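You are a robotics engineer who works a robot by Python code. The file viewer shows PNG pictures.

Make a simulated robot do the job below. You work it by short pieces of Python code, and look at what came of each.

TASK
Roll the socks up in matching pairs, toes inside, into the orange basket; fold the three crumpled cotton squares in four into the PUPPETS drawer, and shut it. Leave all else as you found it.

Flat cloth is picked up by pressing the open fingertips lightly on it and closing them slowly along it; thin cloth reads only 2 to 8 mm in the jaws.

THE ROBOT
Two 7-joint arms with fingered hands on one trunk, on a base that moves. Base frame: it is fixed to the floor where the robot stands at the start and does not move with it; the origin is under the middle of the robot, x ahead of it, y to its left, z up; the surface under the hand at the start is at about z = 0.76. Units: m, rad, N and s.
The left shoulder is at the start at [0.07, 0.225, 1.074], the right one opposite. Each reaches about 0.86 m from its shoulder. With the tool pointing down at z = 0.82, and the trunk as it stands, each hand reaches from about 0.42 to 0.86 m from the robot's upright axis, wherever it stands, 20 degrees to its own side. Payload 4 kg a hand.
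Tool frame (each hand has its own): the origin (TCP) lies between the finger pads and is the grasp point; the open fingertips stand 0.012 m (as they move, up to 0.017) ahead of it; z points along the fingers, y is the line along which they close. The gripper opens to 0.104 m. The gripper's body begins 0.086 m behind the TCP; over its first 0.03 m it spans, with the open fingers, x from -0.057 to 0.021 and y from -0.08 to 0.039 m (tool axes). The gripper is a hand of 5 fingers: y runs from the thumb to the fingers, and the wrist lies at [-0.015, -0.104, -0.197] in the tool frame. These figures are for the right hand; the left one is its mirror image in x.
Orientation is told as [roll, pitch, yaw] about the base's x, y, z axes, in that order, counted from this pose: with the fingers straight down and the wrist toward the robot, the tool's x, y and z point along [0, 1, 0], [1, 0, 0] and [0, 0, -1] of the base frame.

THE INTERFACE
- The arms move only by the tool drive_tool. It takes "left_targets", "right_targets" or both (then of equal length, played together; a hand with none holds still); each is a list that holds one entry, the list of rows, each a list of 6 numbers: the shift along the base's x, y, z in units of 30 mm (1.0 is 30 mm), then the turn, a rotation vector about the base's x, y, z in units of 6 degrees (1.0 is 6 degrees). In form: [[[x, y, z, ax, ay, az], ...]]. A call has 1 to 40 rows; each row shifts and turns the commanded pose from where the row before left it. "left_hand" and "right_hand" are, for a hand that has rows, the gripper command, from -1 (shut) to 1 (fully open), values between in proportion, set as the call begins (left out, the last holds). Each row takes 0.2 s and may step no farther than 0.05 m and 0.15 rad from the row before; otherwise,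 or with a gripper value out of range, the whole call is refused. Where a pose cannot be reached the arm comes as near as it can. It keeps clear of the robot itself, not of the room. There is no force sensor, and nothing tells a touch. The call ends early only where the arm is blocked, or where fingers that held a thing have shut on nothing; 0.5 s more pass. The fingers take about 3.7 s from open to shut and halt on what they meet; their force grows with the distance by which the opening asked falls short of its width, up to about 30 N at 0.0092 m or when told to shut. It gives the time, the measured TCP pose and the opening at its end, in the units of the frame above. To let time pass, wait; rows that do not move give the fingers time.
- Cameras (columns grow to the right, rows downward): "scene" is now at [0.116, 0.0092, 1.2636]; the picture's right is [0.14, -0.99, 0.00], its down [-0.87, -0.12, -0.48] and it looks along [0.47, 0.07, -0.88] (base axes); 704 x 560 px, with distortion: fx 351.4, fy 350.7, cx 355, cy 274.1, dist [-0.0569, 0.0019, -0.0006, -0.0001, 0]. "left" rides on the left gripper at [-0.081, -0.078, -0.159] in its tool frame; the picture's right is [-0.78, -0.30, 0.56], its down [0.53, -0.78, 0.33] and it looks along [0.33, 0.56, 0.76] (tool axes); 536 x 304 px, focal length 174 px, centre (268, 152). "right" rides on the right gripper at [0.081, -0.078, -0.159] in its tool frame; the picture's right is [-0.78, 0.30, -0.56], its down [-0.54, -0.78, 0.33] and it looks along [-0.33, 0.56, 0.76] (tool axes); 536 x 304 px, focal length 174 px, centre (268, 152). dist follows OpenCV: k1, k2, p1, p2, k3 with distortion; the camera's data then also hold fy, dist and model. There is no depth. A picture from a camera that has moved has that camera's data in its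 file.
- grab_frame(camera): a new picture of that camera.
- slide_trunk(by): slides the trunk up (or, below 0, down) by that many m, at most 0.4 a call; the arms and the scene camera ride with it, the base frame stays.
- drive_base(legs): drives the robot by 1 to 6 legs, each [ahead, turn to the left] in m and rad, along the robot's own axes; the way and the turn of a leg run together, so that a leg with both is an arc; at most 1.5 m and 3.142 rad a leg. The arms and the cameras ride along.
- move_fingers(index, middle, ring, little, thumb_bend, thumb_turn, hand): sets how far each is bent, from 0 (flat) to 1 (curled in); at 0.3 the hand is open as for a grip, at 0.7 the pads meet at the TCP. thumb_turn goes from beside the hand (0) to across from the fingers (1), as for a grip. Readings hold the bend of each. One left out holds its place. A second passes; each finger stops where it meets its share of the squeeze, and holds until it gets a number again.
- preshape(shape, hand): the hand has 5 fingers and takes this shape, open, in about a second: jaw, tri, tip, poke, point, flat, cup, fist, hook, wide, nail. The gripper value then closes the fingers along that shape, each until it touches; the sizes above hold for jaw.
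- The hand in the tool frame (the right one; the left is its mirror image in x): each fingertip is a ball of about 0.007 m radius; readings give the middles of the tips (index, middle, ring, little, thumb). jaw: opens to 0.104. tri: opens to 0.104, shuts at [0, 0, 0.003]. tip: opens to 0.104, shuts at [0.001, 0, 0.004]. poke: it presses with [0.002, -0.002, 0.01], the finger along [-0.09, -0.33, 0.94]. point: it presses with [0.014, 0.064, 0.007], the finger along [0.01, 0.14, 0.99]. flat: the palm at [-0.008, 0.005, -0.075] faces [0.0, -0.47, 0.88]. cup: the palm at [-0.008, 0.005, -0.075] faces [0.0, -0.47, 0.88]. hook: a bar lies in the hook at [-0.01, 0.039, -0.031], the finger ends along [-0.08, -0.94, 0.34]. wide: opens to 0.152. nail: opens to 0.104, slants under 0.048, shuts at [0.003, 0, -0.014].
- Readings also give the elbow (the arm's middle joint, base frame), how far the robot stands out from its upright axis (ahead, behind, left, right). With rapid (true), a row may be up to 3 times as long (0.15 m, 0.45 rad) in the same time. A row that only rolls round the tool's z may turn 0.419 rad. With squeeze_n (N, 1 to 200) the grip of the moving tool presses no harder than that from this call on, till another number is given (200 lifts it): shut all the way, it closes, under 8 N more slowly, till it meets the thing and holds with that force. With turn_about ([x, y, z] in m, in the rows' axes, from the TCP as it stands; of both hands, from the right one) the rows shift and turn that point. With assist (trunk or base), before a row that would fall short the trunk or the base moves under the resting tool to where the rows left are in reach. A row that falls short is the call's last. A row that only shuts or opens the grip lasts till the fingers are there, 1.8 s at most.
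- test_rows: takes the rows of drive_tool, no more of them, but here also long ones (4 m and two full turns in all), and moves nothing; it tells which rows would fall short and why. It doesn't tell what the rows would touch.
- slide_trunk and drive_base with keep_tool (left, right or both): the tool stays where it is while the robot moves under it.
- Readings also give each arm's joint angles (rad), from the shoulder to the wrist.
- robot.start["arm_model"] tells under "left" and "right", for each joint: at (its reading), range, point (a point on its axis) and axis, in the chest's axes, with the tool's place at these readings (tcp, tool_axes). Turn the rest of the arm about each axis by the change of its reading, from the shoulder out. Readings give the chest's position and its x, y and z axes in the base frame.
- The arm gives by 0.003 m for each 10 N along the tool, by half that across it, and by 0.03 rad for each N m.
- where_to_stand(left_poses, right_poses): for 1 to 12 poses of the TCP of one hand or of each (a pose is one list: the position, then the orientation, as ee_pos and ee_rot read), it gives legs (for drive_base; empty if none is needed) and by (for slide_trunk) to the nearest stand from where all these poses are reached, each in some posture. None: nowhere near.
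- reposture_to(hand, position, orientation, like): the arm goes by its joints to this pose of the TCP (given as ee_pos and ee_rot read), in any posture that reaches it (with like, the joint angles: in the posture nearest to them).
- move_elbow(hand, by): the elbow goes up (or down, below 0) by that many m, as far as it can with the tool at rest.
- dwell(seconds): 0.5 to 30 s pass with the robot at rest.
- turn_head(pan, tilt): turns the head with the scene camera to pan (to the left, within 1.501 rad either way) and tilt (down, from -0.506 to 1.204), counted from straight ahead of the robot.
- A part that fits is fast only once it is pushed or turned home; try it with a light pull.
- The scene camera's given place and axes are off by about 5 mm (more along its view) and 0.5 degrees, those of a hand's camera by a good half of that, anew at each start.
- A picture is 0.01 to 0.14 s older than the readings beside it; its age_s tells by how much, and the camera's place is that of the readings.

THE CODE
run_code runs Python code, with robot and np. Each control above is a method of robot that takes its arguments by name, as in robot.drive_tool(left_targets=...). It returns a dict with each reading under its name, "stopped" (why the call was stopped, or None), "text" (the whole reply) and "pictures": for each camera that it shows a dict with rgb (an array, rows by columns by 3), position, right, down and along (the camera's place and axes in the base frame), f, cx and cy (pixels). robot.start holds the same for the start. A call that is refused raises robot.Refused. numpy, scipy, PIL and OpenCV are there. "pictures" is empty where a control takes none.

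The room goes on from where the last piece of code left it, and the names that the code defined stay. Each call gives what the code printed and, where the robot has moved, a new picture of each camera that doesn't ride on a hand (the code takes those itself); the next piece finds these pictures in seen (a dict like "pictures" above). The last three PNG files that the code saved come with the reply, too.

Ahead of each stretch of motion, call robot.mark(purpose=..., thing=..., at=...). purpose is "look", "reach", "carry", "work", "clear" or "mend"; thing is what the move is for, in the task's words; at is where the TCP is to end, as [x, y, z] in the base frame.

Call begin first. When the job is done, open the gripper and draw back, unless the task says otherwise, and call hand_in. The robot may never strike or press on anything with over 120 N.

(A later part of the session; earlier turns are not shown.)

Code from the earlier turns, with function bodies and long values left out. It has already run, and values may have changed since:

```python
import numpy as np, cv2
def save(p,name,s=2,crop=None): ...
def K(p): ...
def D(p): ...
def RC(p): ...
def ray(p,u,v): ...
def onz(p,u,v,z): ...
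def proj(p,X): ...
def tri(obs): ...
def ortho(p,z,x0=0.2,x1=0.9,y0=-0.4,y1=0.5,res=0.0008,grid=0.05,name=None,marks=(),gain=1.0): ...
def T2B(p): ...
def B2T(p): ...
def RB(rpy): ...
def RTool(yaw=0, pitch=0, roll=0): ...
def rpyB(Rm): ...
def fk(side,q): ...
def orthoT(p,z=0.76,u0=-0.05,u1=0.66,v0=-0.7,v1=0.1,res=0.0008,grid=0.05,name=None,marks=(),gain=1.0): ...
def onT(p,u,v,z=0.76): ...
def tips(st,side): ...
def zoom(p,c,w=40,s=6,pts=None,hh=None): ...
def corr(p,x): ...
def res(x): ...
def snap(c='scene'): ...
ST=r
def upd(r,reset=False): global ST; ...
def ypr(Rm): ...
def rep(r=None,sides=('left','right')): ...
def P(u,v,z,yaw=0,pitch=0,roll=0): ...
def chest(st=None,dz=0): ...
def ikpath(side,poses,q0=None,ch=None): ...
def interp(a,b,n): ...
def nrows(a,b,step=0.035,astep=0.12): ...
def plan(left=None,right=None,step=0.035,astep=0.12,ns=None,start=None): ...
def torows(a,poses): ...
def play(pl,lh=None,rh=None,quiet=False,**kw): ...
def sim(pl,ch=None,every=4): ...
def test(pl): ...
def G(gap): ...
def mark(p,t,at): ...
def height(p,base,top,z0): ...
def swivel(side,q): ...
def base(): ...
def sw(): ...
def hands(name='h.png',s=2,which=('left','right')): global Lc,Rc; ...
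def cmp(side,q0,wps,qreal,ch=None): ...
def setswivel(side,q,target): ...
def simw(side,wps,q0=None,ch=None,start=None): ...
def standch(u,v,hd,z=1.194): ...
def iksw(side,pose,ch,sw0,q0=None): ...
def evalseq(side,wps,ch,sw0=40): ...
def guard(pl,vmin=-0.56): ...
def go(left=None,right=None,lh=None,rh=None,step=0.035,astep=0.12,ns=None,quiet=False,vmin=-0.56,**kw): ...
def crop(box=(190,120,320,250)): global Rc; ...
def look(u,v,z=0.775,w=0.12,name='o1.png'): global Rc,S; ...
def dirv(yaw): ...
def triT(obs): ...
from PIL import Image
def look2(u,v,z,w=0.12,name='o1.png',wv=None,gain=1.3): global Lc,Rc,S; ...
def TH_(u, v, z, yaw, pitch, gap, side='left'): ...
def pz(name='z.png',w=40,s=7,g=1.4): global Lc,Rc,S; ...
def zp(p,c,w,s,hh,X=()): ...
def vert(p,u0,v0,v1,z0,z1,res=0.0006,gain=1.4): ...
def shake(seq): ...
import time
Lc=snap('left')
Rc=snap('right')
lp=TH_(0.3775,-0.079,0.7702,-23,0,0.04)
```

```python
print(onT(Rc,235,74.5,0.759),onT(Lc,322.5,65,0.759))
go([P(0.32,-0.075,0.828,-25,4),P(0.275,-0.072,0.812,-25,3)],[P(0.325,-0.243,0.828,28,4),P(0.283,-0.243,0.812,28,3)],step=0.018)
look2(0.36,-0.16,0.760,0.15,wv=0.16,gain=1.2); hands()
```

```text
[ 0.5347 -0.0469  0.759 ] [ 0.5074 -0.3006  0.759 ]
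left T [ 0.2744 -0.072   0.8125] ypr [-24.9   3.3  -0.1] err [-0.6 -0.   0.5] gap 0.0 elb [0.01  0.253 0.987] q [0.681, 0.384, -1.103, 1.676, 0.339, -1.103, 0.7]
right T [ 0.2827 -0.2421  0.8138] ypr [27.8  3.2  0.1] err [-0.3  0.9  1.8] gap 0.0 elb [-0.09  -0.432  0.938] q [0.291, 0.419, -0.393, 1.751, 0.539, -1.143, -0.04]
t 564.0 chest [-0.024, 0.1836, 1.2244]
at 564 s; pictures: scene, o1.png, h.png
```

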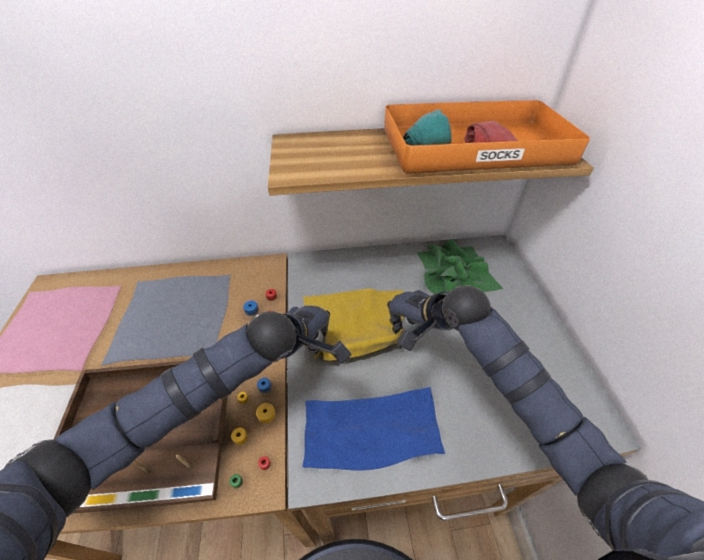

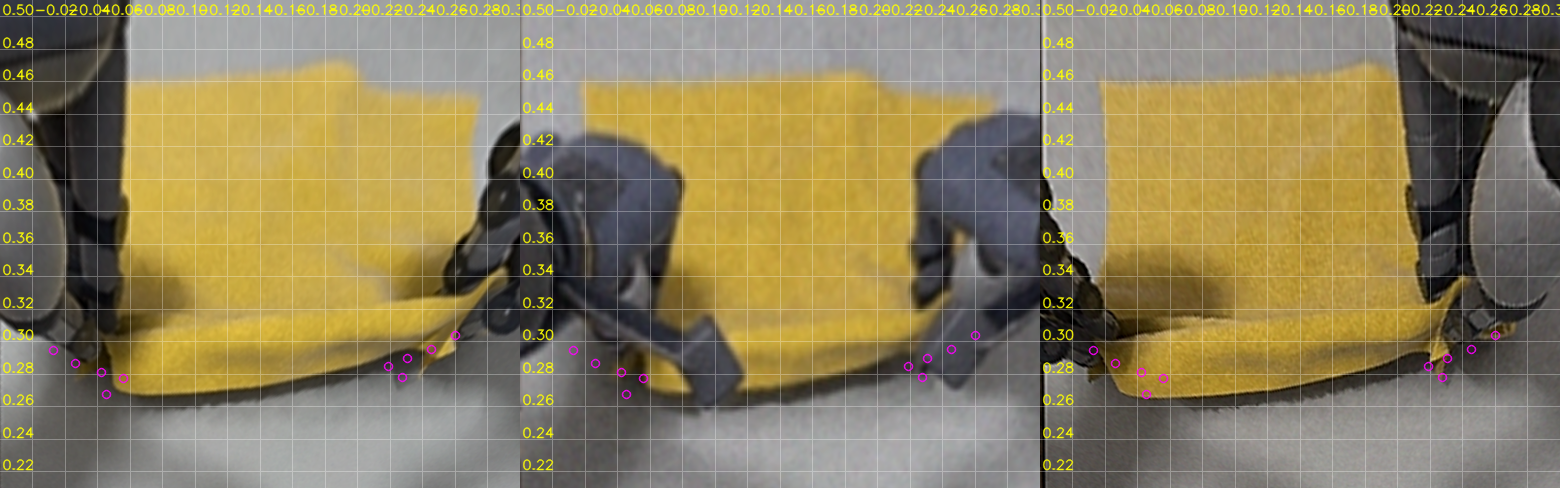

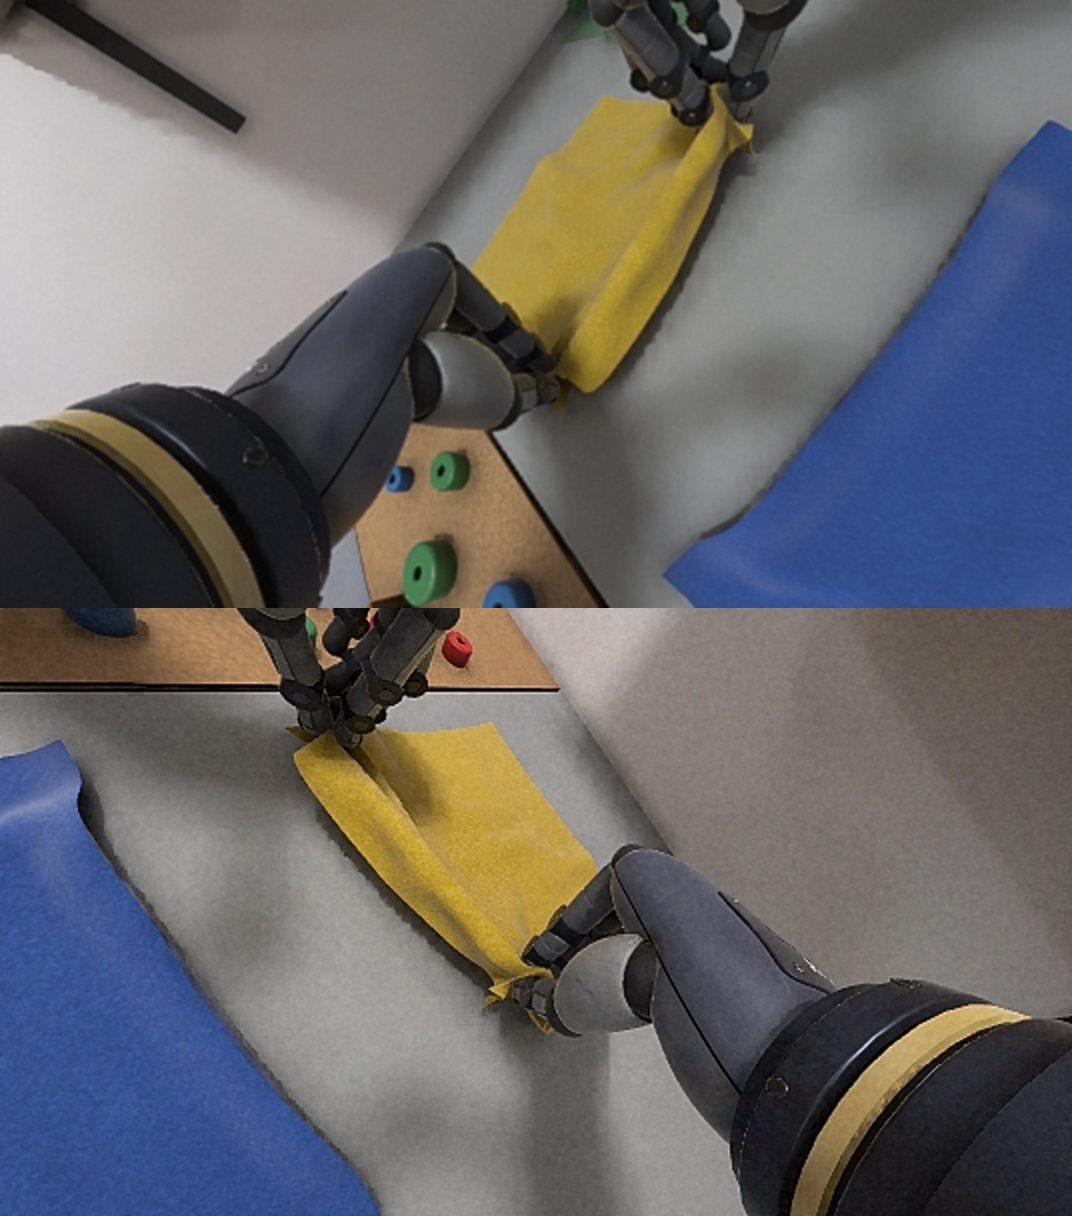

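```python
go([P(0.262,-0.072,0.786,-25,6)],[P(0.268,-0.243,0.786,28,6)],step=0.01,quiet=True)
mark('reach','yellow cotton square',P(0.32,-0.268,0.771))
go([P(0.252,-0.068,0.787,-25,5),P(0.262,-0.068,0.825,-20,1),P(0.32,-0.066,0.808,-12,0)],[P(0.258,-0.248,0.787,28,5),P(0.266,-0.252,0.825,22,1),P(0.316,-0.268,0.808,11,0)],lh=G(0.044),rh=G(0.044),ns=[5,3,4])
look2(0.34,-0.165,0.760,0.15,wv=0.16,gain=1.2); hands()
```

```text
left T [ 0.3196 -0.0656  0.8096] ypr [-11.9   0.1  -0.2] err [-0.4  0.4  1.6] gap 0.0429 elb [0.028 0.215 0.99 ] q [0.73, 0.264, -1.044, 1.48, 0.293, -1.199, 0.805]
right T [ 0.3155 -0.267   0.8102] ypr [11.   0.2  0.1] err [-0.5  1.   2.2] gap 0.0432 elb [-0.069 -0.405  0.936] q [0.353, 0.333, -0.356, 1.651, 0.321, -1.223, 0.19]
t 568.6 chest [-0.0243, 0.1837, 1.2239]
at 569 s; pictures: scene, o1.png, h.png
```

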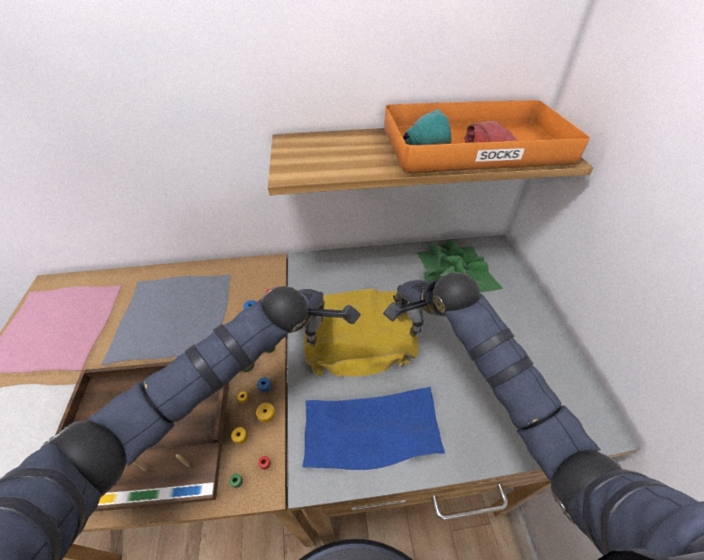

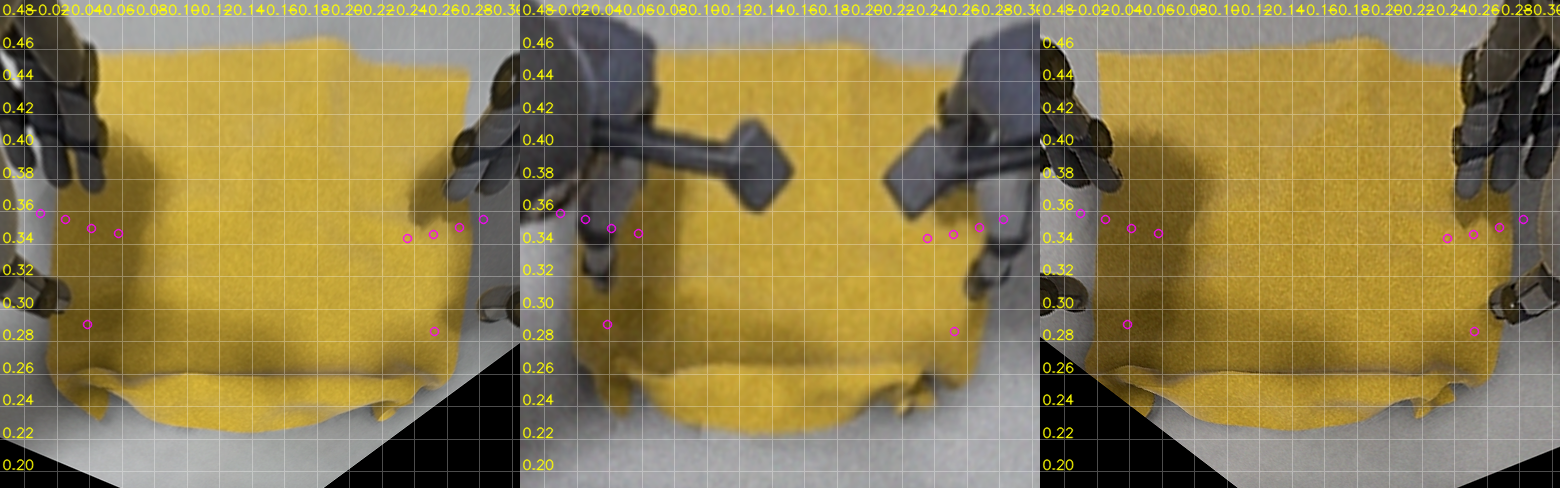

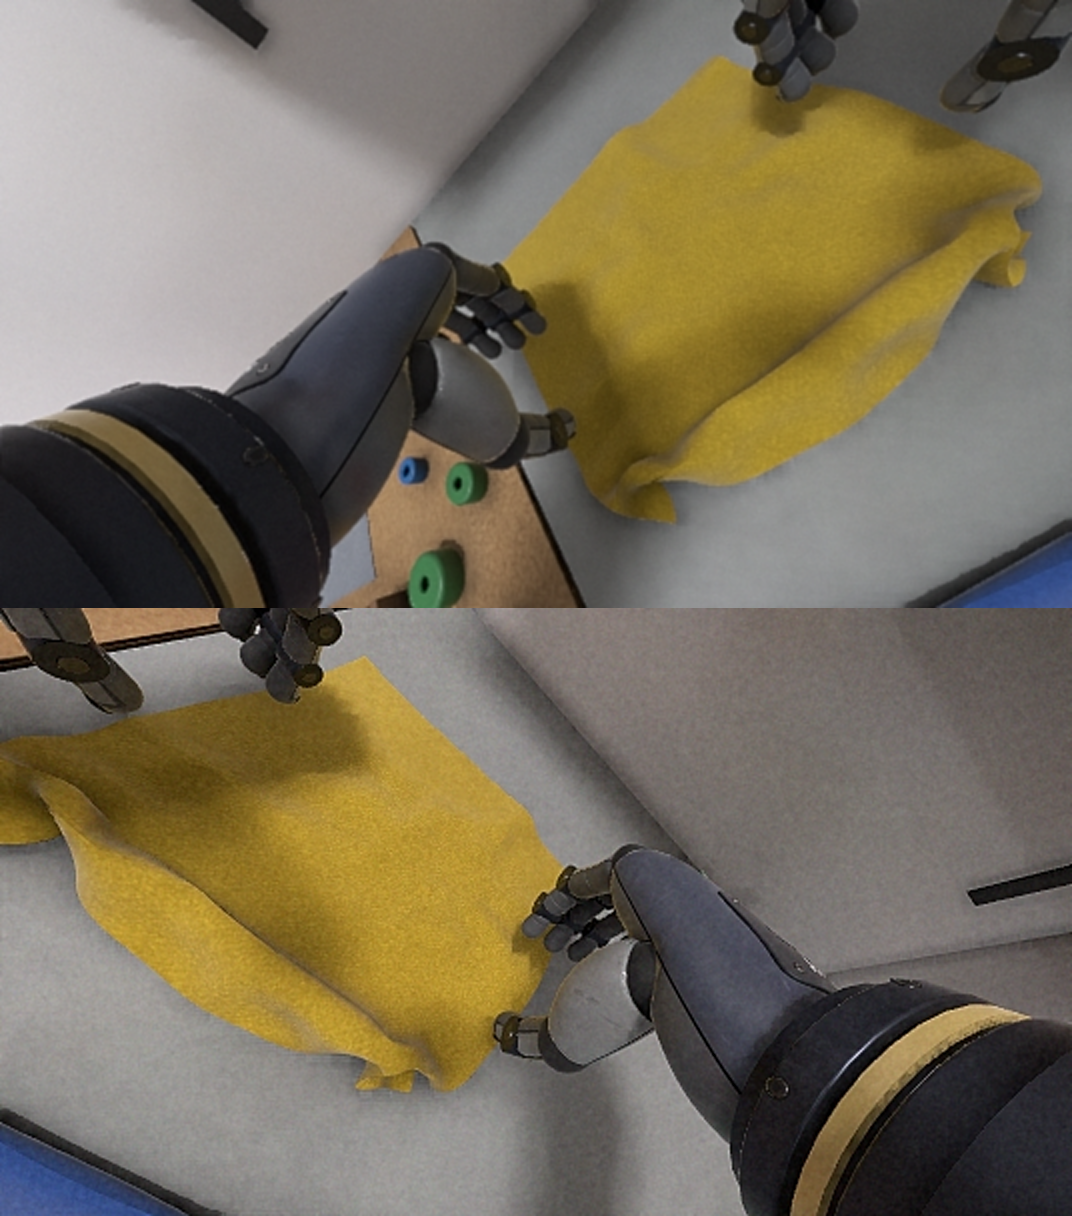

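```python
go([P(0.329,-0.065,0.785,-12.5,0),P(0.3295,-0.065,0.7698,-12.5,0)],[P(0.322,-0.268,0.785,9.5,0),P(0.3225,-0.268,0.769,9.5,0)],ns=[2,3])
mark('work','yellow cotton square',P(0.29,-0.264,0.93))
go([P(0.3295,-0.069,0.7698,-12.5,0)],[P(0.3225,-0.264,0.769,9.5,0)],lh=-1,rh=-1,ns=[8],squeeze_n=15)
print(ST['left_fingertips'],ST['right_fingertips'])
hands('h0.png')
go([P(0.328,-0.069,0.79,-12.5,0),P(0.315,-0.068,0.86,-13,4),P(0.29,-0.067,0.93,-13,8)],[P(0.322,-0.264,0.79,10,0),P(0.313,-0.264,0.86,12,4),P(0.29,-0.264,0.93,13,8)],step=[0.008,0.018,0.018])
hands()
Image.fromarray(np.hstack([vert(p,0.29,-0.32,0.02,0.74,0.97,0.0007,1.1) for p in (Lc,snap(),Rc)])).save('o1.png')
```

```text
left T [ 0.3293 -0.065   0.7726] ypr [-12.4   0.2  -0.2] err [-0.2 -0.   2.8] gap 0.0429 elb [0.024 0.205 0.983] q [0.707, 0.234, -1.054, 1.351, 0.272, -1.079, 0.782]
right T [ 0.3217 -0.2673  0.7725] ypr [9.7 0.3 0. ] err [-0.8  0.7  3.5] gap 0.0434 elb [-0.071 -0.397  0.931] q [0.339, 0.305, -0.368, 1.539, 0.283, -1.112, 0.194]
t 570.1 chest [-0.0249, 0.1836, 1.224]
left T [ 0.3293 -0.0678  0.7741] ypr [-12.4   0.3  -0.1] err [-0.2  1.2  4.3] gap 0.0 elb [0.026 0.203 0.983] q [0.709, 0.225, -1.054, 1.349, 0.267, -1.082, 0.785]
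right T [ 0.3217 -0.2635  0.7738] ypr [9.7 0.4 0. ] err [-0.8  0.5  4.8] gap 0.0 elb [-0.072 -0.395  0.931] q [0.34, 0.3, -0.372, 1.543, 0.276, -1.115, 0.199]
t 574.0 chest [-0.0253, 0.1835, 1.2239]
[[-0.0033, 0.0041, 0.0043], [0.0112, 0.003, 0.005], [0.0276, 0.0002, 0.0002], [0.0433, 0.0025, -0.0126], [0.001, -0.0096, 0.0043]] [[0.0057, 0.0047, 0.0054], [-0.0115, 0.0045, 0.0052], [-0.0269, -0.0009, 0.0004], [-0.0426, 0.0004, -0.0127], [-0.0008, -0.0094, 0.004]]
left T [ 0.2898 -0.066   0.9309] ypr [-13.    8.1   0.2] err [-0.2  1.   0.9] gap 0.0 elb [0.038 0.241 1.009] q [0.785, 0.344, -1.0, 1.869, 0.274, -1.447, 0.86]
right T [ 0.2889 -0.2641  0.9315] ypr [12.7  8.  -0.2] err [-1.1 -0.1  1.5] gap 0.0 elb [-0.068 -0.426  0.945] q [0.363, 0.398, -0.288, 2.014, 0.37, -1.435, 0.239]
t 576.7 chest [-0.0242, 0.1836, 1.2245]
at 578 s; pictures: scene, h0.png, h.png, o1.png
```

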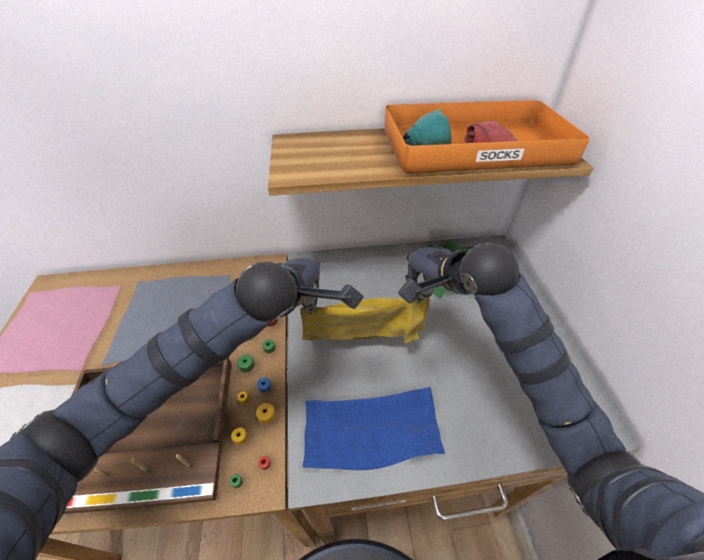

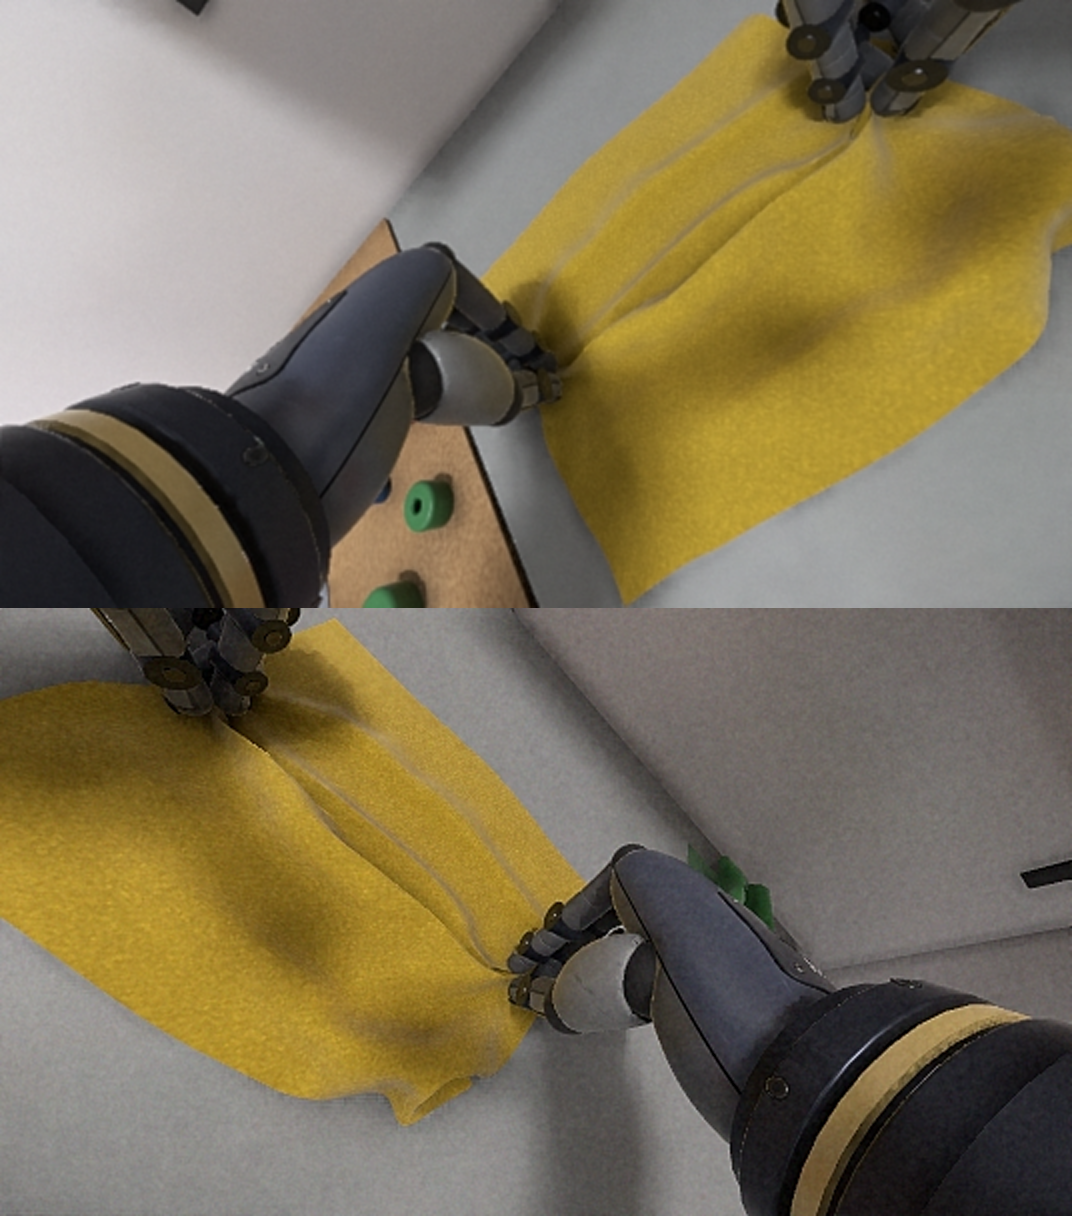

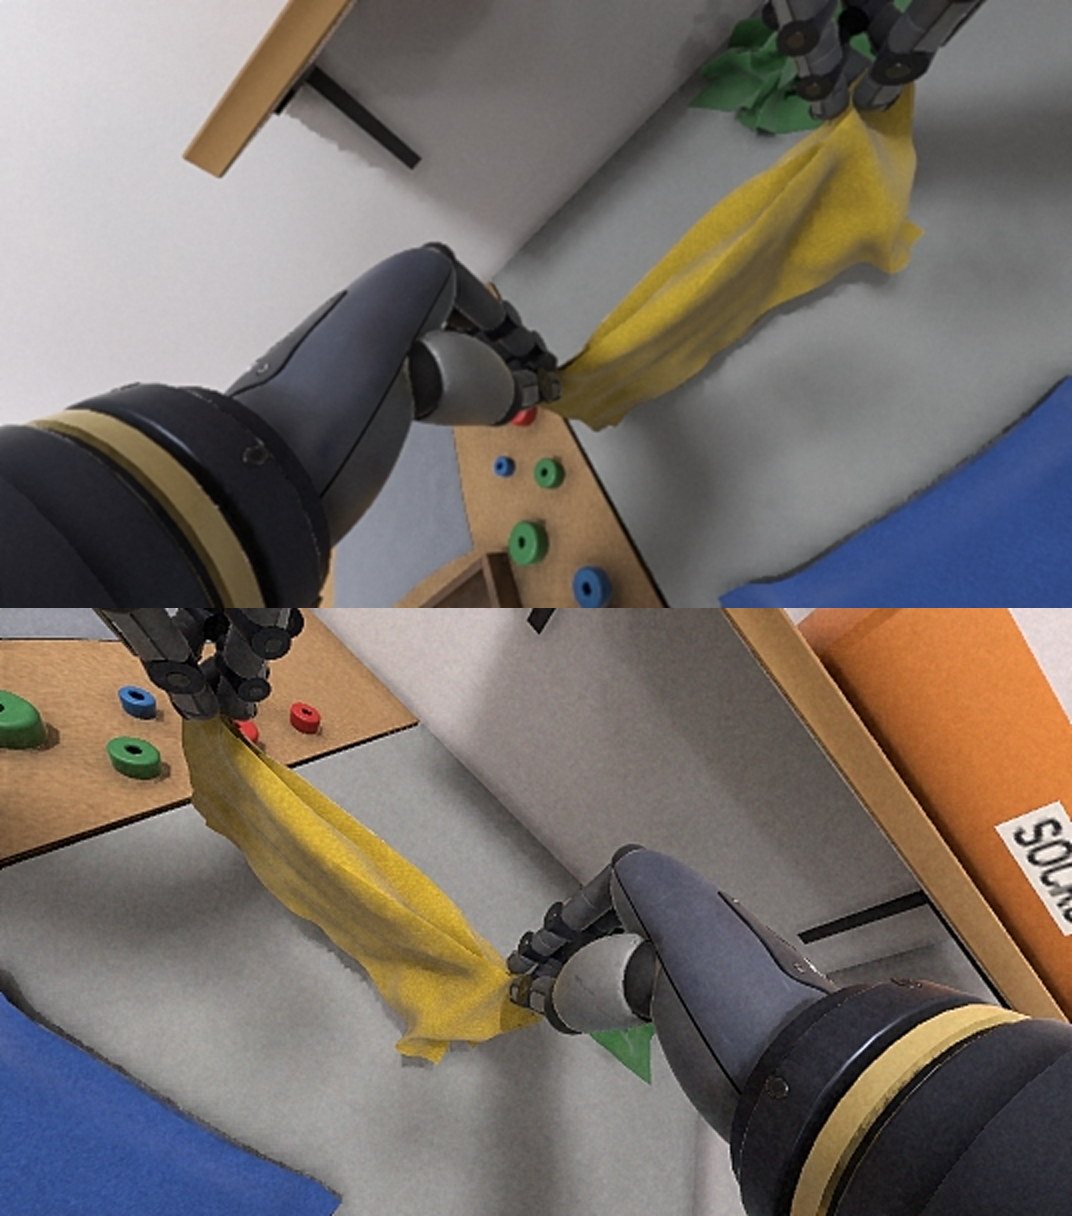

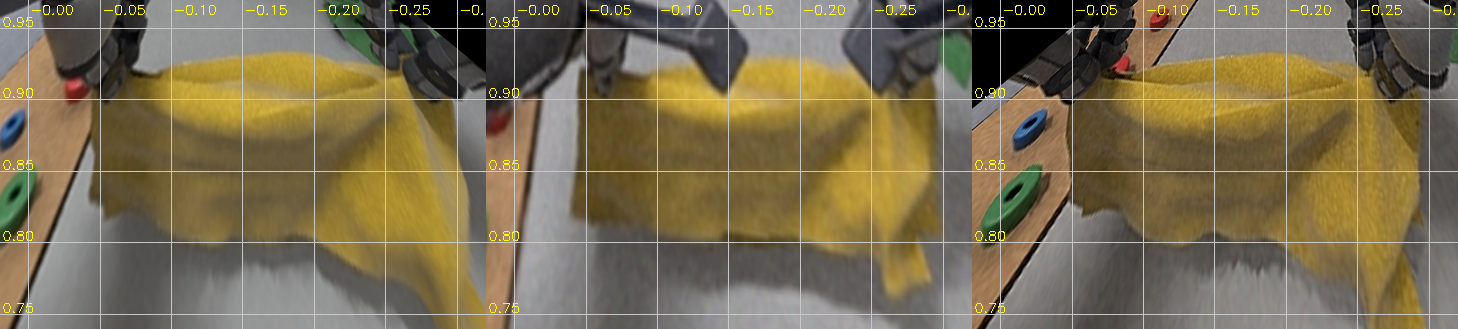

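```python
go([P(0.275,-0.063,0.93,-13,8)],[P(0.275,-0.267,0.93,13,8)],ns=[3])
time.sleep(0.5)
Lc=snap('left'); Rc=snap('right'); S=snap()
Image.fromarray(np.clip(zoom(S,(365,325),75,9,hh=35)*1.0,0,255).astype(np.uint8)).save('z2.png')
Image.fromarray(np.hstack([zoom(Lc,(370,125),100,4,hh=100),zoom(Rc,(180,140),100,4,hh=100)])).save('z.png')
```

```text
left T [ 0.2754 -0.0631  0.931 ] ypr [-13.    8.1   0.2] err [ 0.4 -0.1  1. ] gap 0.0 elb [0.031 0.247 1.005] q [0.764, 0.361, -1.002, 1.925, 0.264, -1.473, 0.874]
right T [ 0.2737 -0.2664  0.9323] ypr [12.7  8.  -0.2] err [-1.3  0.6  2.3] gap 0.0 elb [-0.079 -0.432  0.942] q [0.325, 0.414, -0.276, 2.07, 0.375, -1.45, 0.251]
t 579.0 chest [-0.0242, 0.1836, 1.2246]
at 580 s; pictures: scene, z2.png, z.png
```

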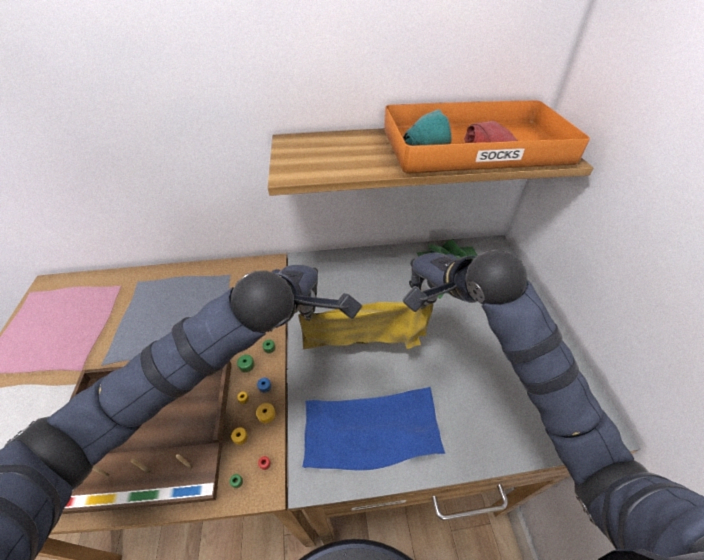

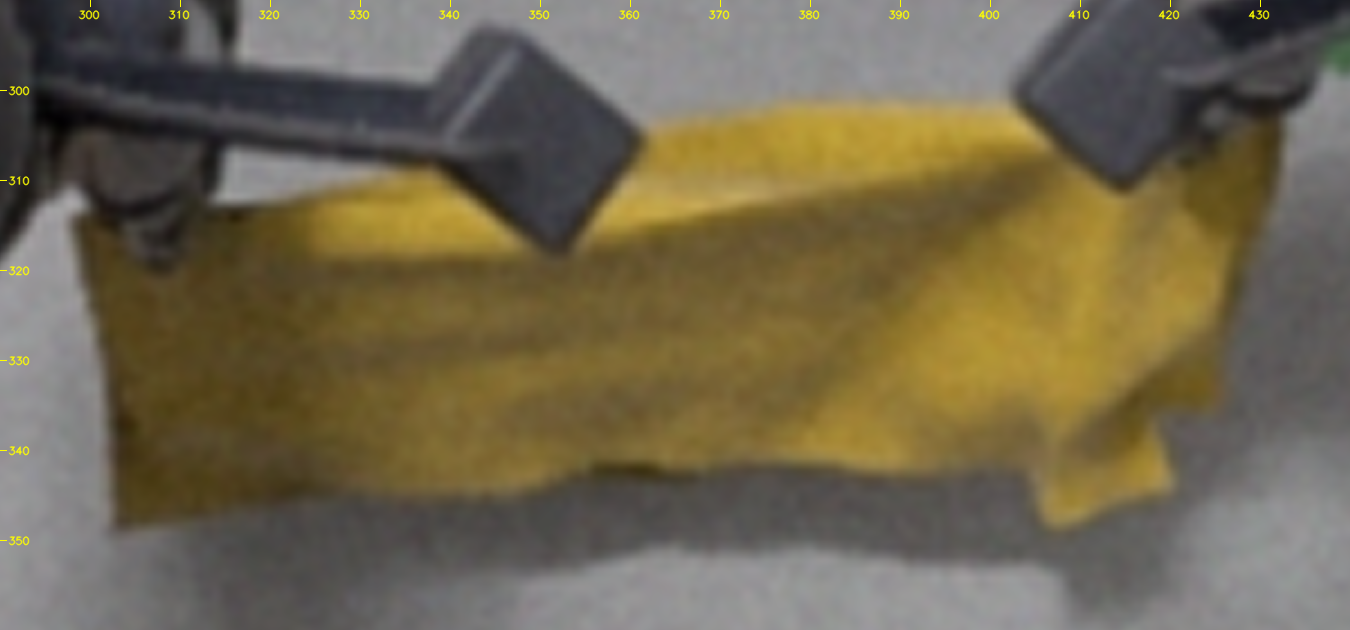

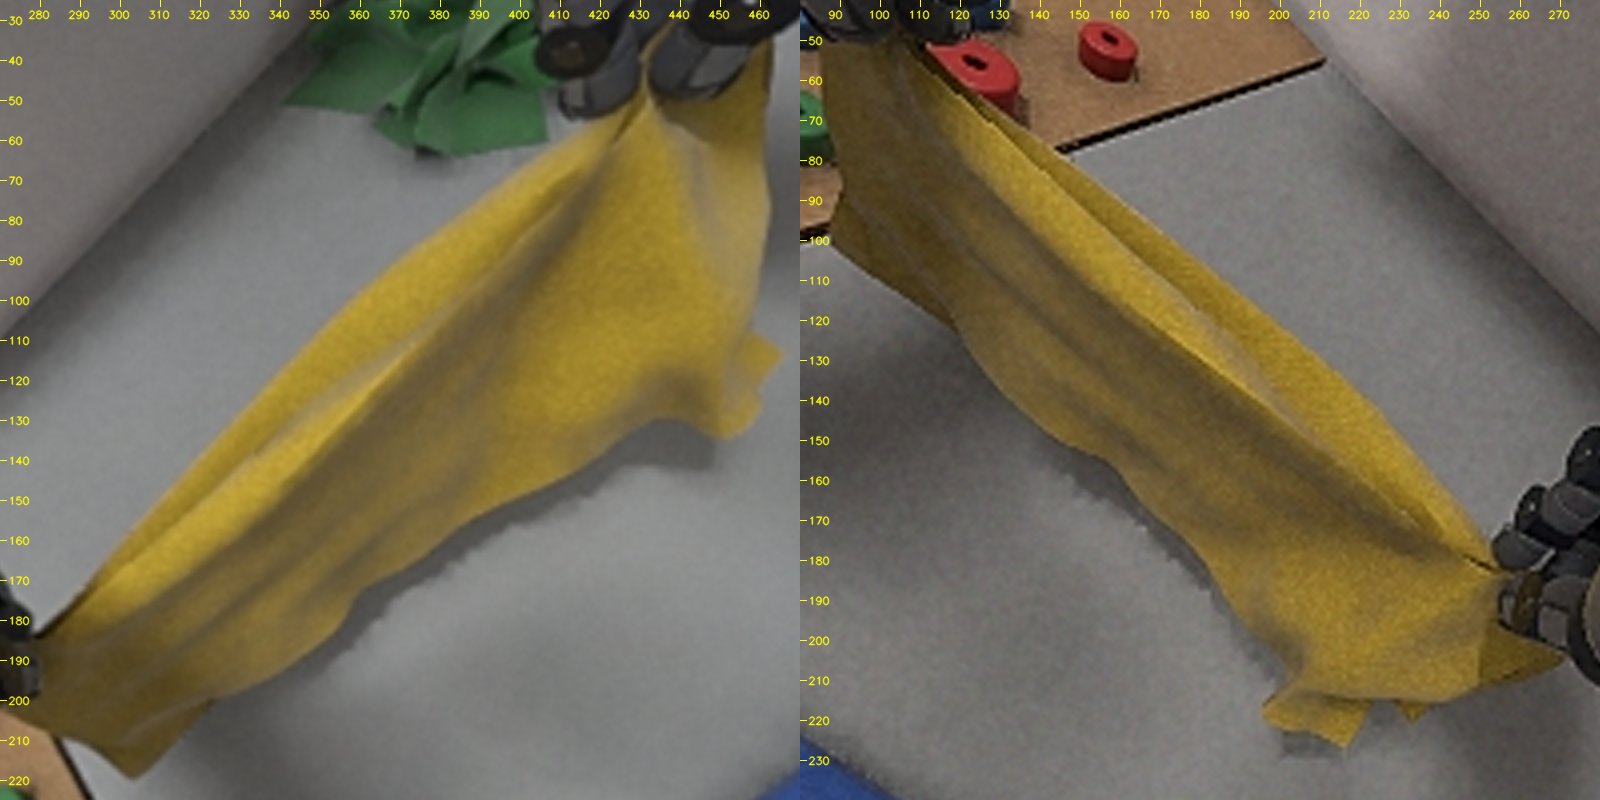

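```python
pts=[(0.205,0.915,8),(0.19,0.892,6),(0.215,0.868,4),(0.268,0.825,-2),(0.305,0.793,-7),(0.317,0.779,-8)]
wl=[P(u,-0.063,z,-13,p) for u,z,p in pts]; wr=[P(u,-0.266,z,13,p) for u,z,p in pts]
mark('work','yellow cotton square',wr[-1])
go(wl,wr,step=[0.02,0.012,0.014,0.018,0.014,0.008])
hands('h0.png')
mark('clear','yellow cotton square',P(0.36,-0.265,0.83))
pts=[(0.333,0.780,-6),(0.346,0.786,-3),(0.355,0.83,0)]
go([P(u,-0.064,z,-13,p) for u,z,p in pts],[P(u,-0.265,z,13,p) for u,z,p in pts],lh=G(0.03),rh=G(0.03),ns=[4,2,3])
look2(0.28,-0.165,0.762,0.10,wv=0.16,gain=1.2); hands()
```

```text
left T [ 0.3168 -0.0628  0.78  ] ypr [-12.9  -8.   -0.3] err [-0.2  0.2  1. ] gap 0.0 elb [0.037 0.2   0.995] q [0.757, 0.216, -1.045, 1.325, 0.422, -1.201, 0.709]
right T [ 0.3151 -0.2654  0.7805] ypr [13.2 -7.8  0.1] err [-1.9  0.6  1.5] gap 0.0 elb [-0.047 -0.396  0.944] q [0.426, 0.307, -0.394, 1.492, 0.374, -1.272, 0.131]
t 584.4 chest [-0.0241, 0.1836, 1.2247]
left T [ 0.3545 -0.0636  0.8313] ypr [-12.9  -0.1   0.1] err [-0.5  0.4  1.3] gap 0.0325 elb [0.051 0.206 1.01 ] q [0.819, 0.236, -1.03, 1.375, 0.379, -1.176, 0.728]
right T [ 0.3532 -0.265   0.8317] ypr [13.2  0.1  0.1] err [-1.8 -0.   1.7] gap 0.0309 elb [-0.031 -0.398  0.952] q [0.483, 0.312, -0.365, 1.529, 0.382, -1.234, 0.12]
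t 586.5 chest [-0.0241, 0.1836, 1.2238]
at 587 s; pictures: scene, h0.png, o1.png, h.png
```

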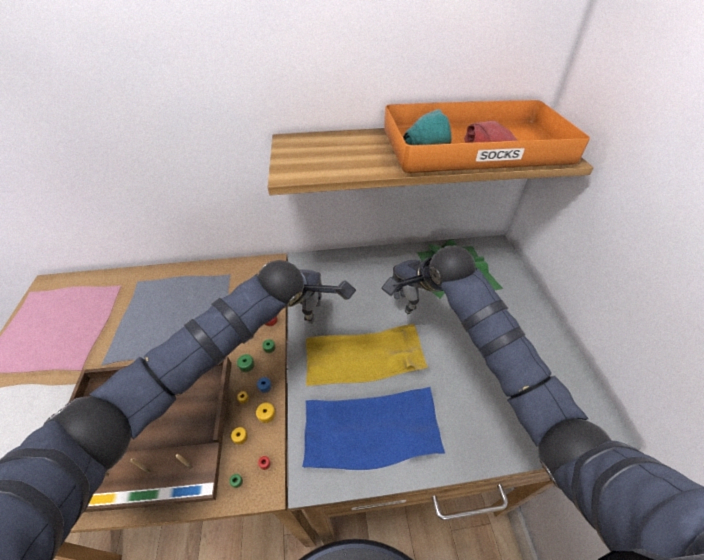

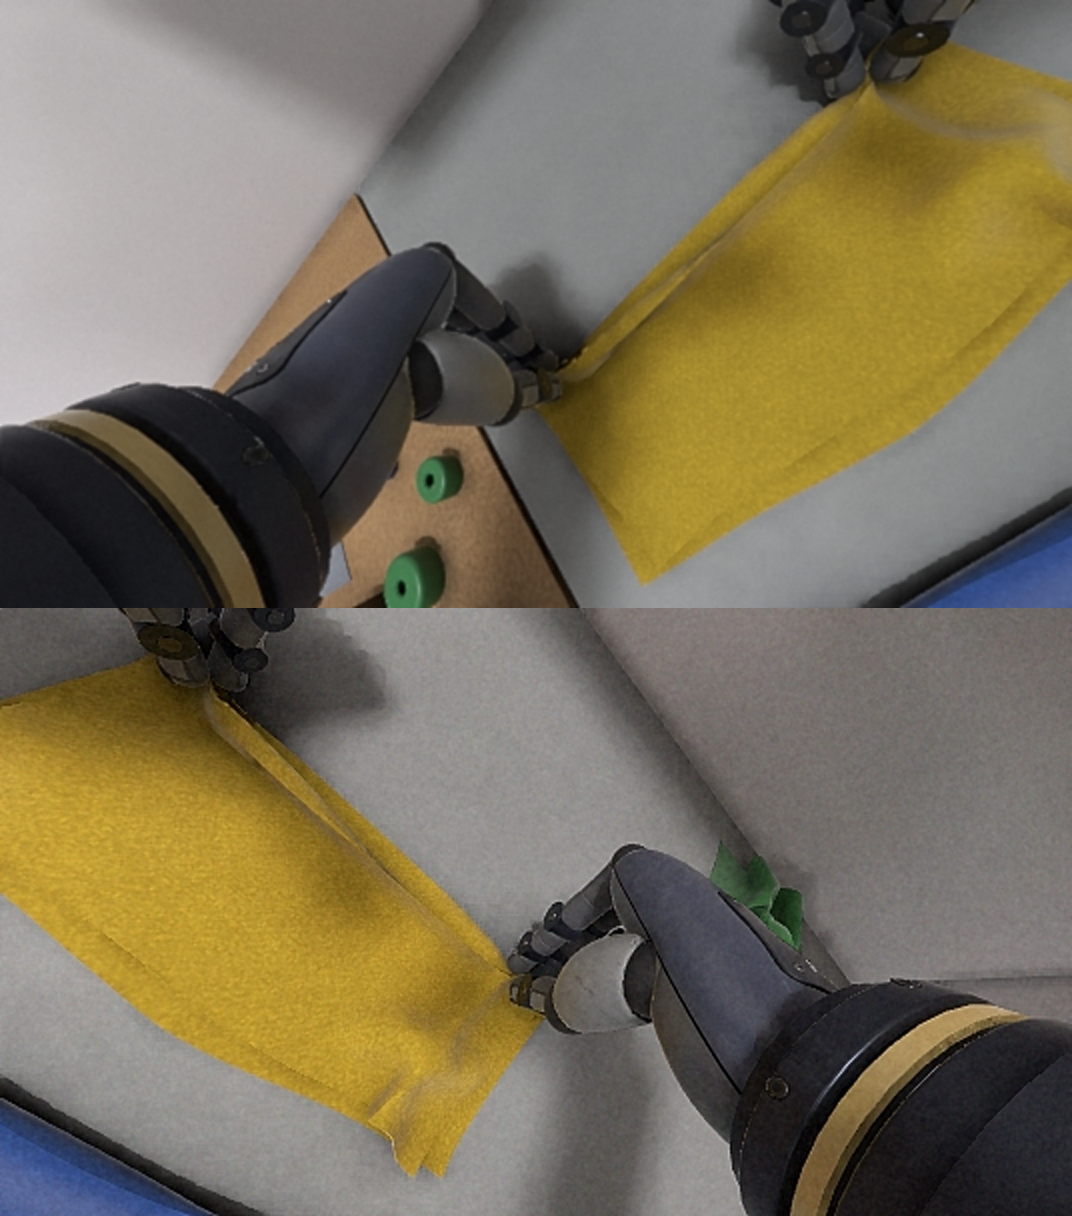

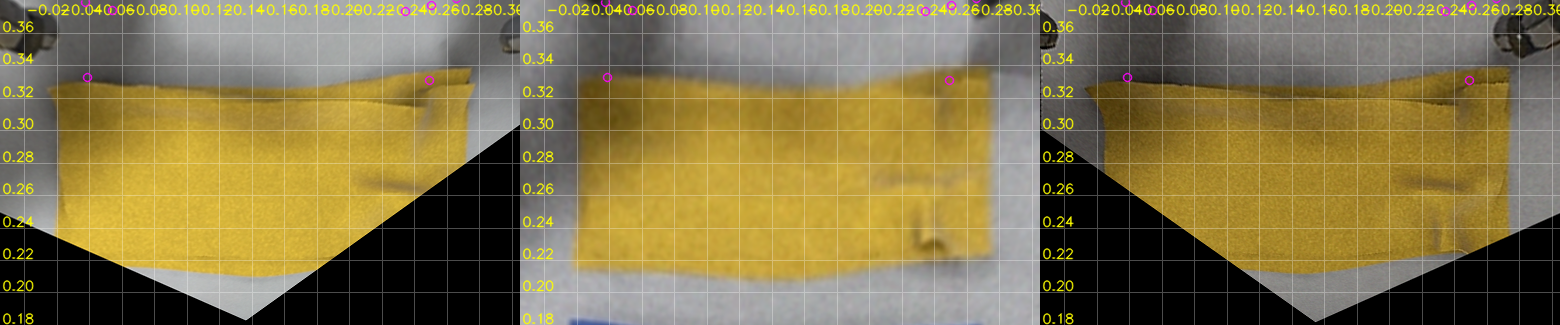

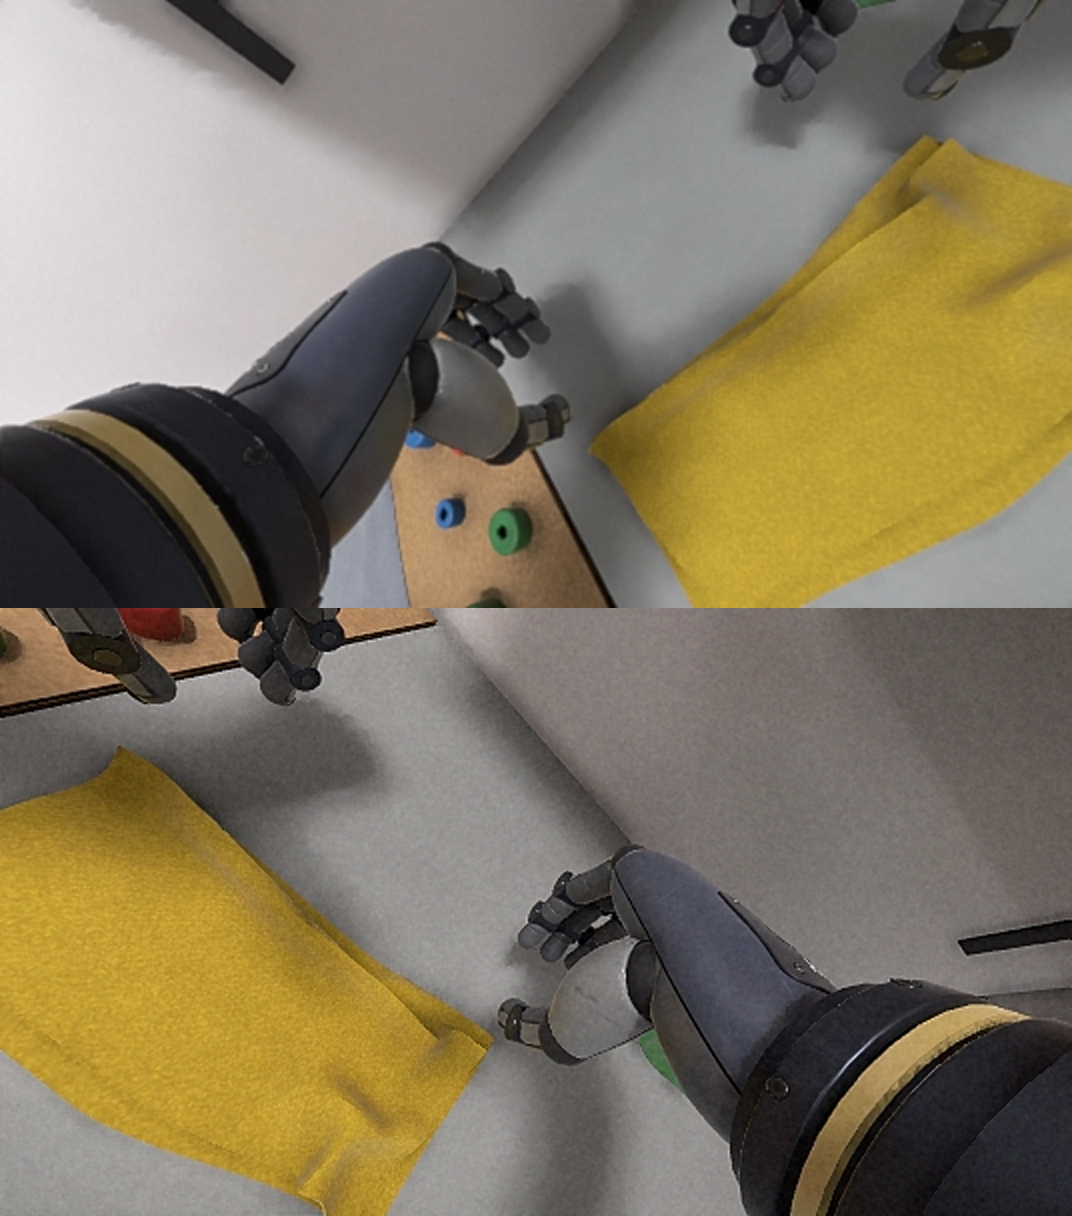

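```python
upd(ST,True); sw()
wl=[P(0.435,-0.385,0.771,-25,0),P(0.30,-0.35,0.815,-30,3),P(0.25,-0.35,0.786,-30,5),P(0.31,-0.343,0.771,-20,0),P(0.27,-0.343,0.93,-20,8),P(0.13,-0.343,0.90,-20,6),P(0.24,-0.343,0.779,-20,-8)]
wr=[P(0.447,-0.53,0.771,12,0),P(0.30,-0.535,0.815,8,3),P(0.25,-0.535,0.786,8,5),P(0.31,-0.545,0.771,2,0),P(0.27,-0.54,0.93,2,8),P(0.13,-0.54,0.90,2,6),P(0.24,-0.54,0.779,2,-8)]
def evalw(side,wps,q0,ch):
    c,A=ch; q=np.array(q0,float); t,Rr,_,_=fk(side,q); cur=(A@t+c,A@Rr); O=[]
    for w in wps:
        o=ikpath(side,interp(cur,w,nrows(cur,w,0.03,0.12)),q0=q,ch=ch); q=o[-1][0]; cur=w; O+=o
    Q=np.array([x[0] for x in O])
    return dict(err=round(max(x[3] for x in O),3),q4=(Q[:,3].min().round(2),Q[:,3].max().round(2)),q2=Q[:,1].min().round(2),q6=np.abs(Q[:,5]).max().round(2),ev=round(min(x[1][1] for x in O),3),wv=round(min(x[2][1] for x in O),3))
for (u,v,hd,z) in [(-0.24,-0.22,-15,1.17),(-0.24,-0.18,-15,1.17),(-0.23,-0.2,-20,1.17),(-0.22,-0.2,-20,1.22),(-0.24,-0.16,-12,1.17),(-0.22,-0.18,-15,1.22),(-0.25,-0.2,-10,1.2)]:
    ch=standch(u,v,hd,z)
    print((u,v,hd,z),'L',evalw('left',wl,ST['left_joint angles'],ch),'\n     R',evalw('right',wr,ST['right_joint angles'],ch))
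```

```text
swivel [49.9, 27.2]
(-0.24, -0.22, -15, 1.17) L {'err': np.float64(0.007), 'q4': (np.float64(0.94), np.float64(2.26)), 'q2': np.float64(0.08), 'q6': np.float64(2.01), 'ev': np.float64(-0.084), 'wv': np.float64(-0.327)} 
     R {'err': np.float64(0.0), 'q4': (np.float64(0.6), np.float64(2.39)), 'q2': np.float64(0.06), 'q6': np.float64(1.58), 'ev': np.float64(-0.634), 'wv': np.float64(-0.571)}
(-0.24, -0.18, -15, 1.17) L {'err': np.float64(0.0), 'q4': (np.float64(0.74), np.float64(2.14)), 'q2': np.float64(-0.06), 'q6': np.float64(2.0), 'ev': np.float64(-0.089), 'wv': np.float64(-0.327)} 
     R {'err': np.float64(0.0), 'q4': (np.float64(0.48), np.float64(2.33)), 'q2': np.float64(0.09), 'q6': np.float64(1.52), 'ev': np.float64(-0.613), 'wv': np.float64(-0.567)}
(-0.23, -0.2, -20, 1.17) L {'err': np.float64(0.053), 'q4': (np.float64(1.06), np.float64(2.28)), 'q2': np.float64(0.17), 'q6': np.float64(2.01), 'ev': np.float64(-0.068), 'wv': np.float64(-0.327)} 
     R {'err': np.float64(0.0), 'q4': (np.float64(0.36), np.float64(2.33)), 'q2': np.float64(-0.05), 'q6': np.float64(1.56), 'ev': np.float64(-0.614), 'wv': np.float64(-0.585)}
(-0.22, -0.2, -20, 1.22) L {'err': np.float64(0.0), 'q4': (np.float64(0.97), np.float64(2.22)), 'q2': np.float64(0.14), 'q6': np.float64(1.95), 'ev': np.float64(-0.074), 'wv': np.float64(-0.327)} 
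     R {'err': np.float64(0.005), 'q4': (np.float64(0.26), np.float64(2.29)), 'q2': np.float64(-0.06), 'q6': np.float64(1.34), 'ev': np.float64(-0.645), 'wv': np.float64(-0.585)}
(-0.24, -0.16, -12, 1.17) L {'err': np.float64(0.0), 'q4': (np.float64(0.42), np.float64(2.03)), 'q2': np.float64(-0.26), 'q6': np.float64(1.96), 'ev': np.float64(-0.113), 'wv': np.float64(-0.327)} 
     R {'err': np.float64(0.0), 'q4': (np.float64(0.57), np.float64(2.33)), 'q2': np.float64(0.19), 'q6': np.float64(1.48), 'ev': np.float64(-0.606), 'wv': np.float64(-0.567)}
(-0.22, -0.18, -15, 1.22) L {'err': np.float64(0.0), 'q4': (np.float64(0.7), np.float64(2.1)), 'q2': np.float64(-0.08), 'q6': np.float64(1.91), 'ev': np.float64(-0.091), 'wv': np.float64(-0.327)} 
     R {'err': np.float64(0.0), 'q4': (np.float64(0.48), np.float64(2.32)), 'q2': np.float64(0.1), 'q6': np.float64(1.37), 'ev': np.float64(-0.606), 'wv': np.float64(-0.567)}
(-0.25, -0.2, -10, 1.2) L {'err': np.float64(0.0), 'q4': (np.float64(0.35), np.float64(2.09)), 'q2': np.float64(-0.26), 'q6': np.float64(1.86), 'ev': np.float64(-0.138), 'wv': np.float64(-0.327)} 
     R {'err': np.float64(0.0), 'q4': (np.float64(0.53), np.float64(2.35)), 'q2': np.float64(0.15), 'q6': np.float64(1.44), 'ev': np.float64(-0.627), 'wv': np.float64(-0.567)}
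at 587 s; pictures: none, as the robot has not moved
```

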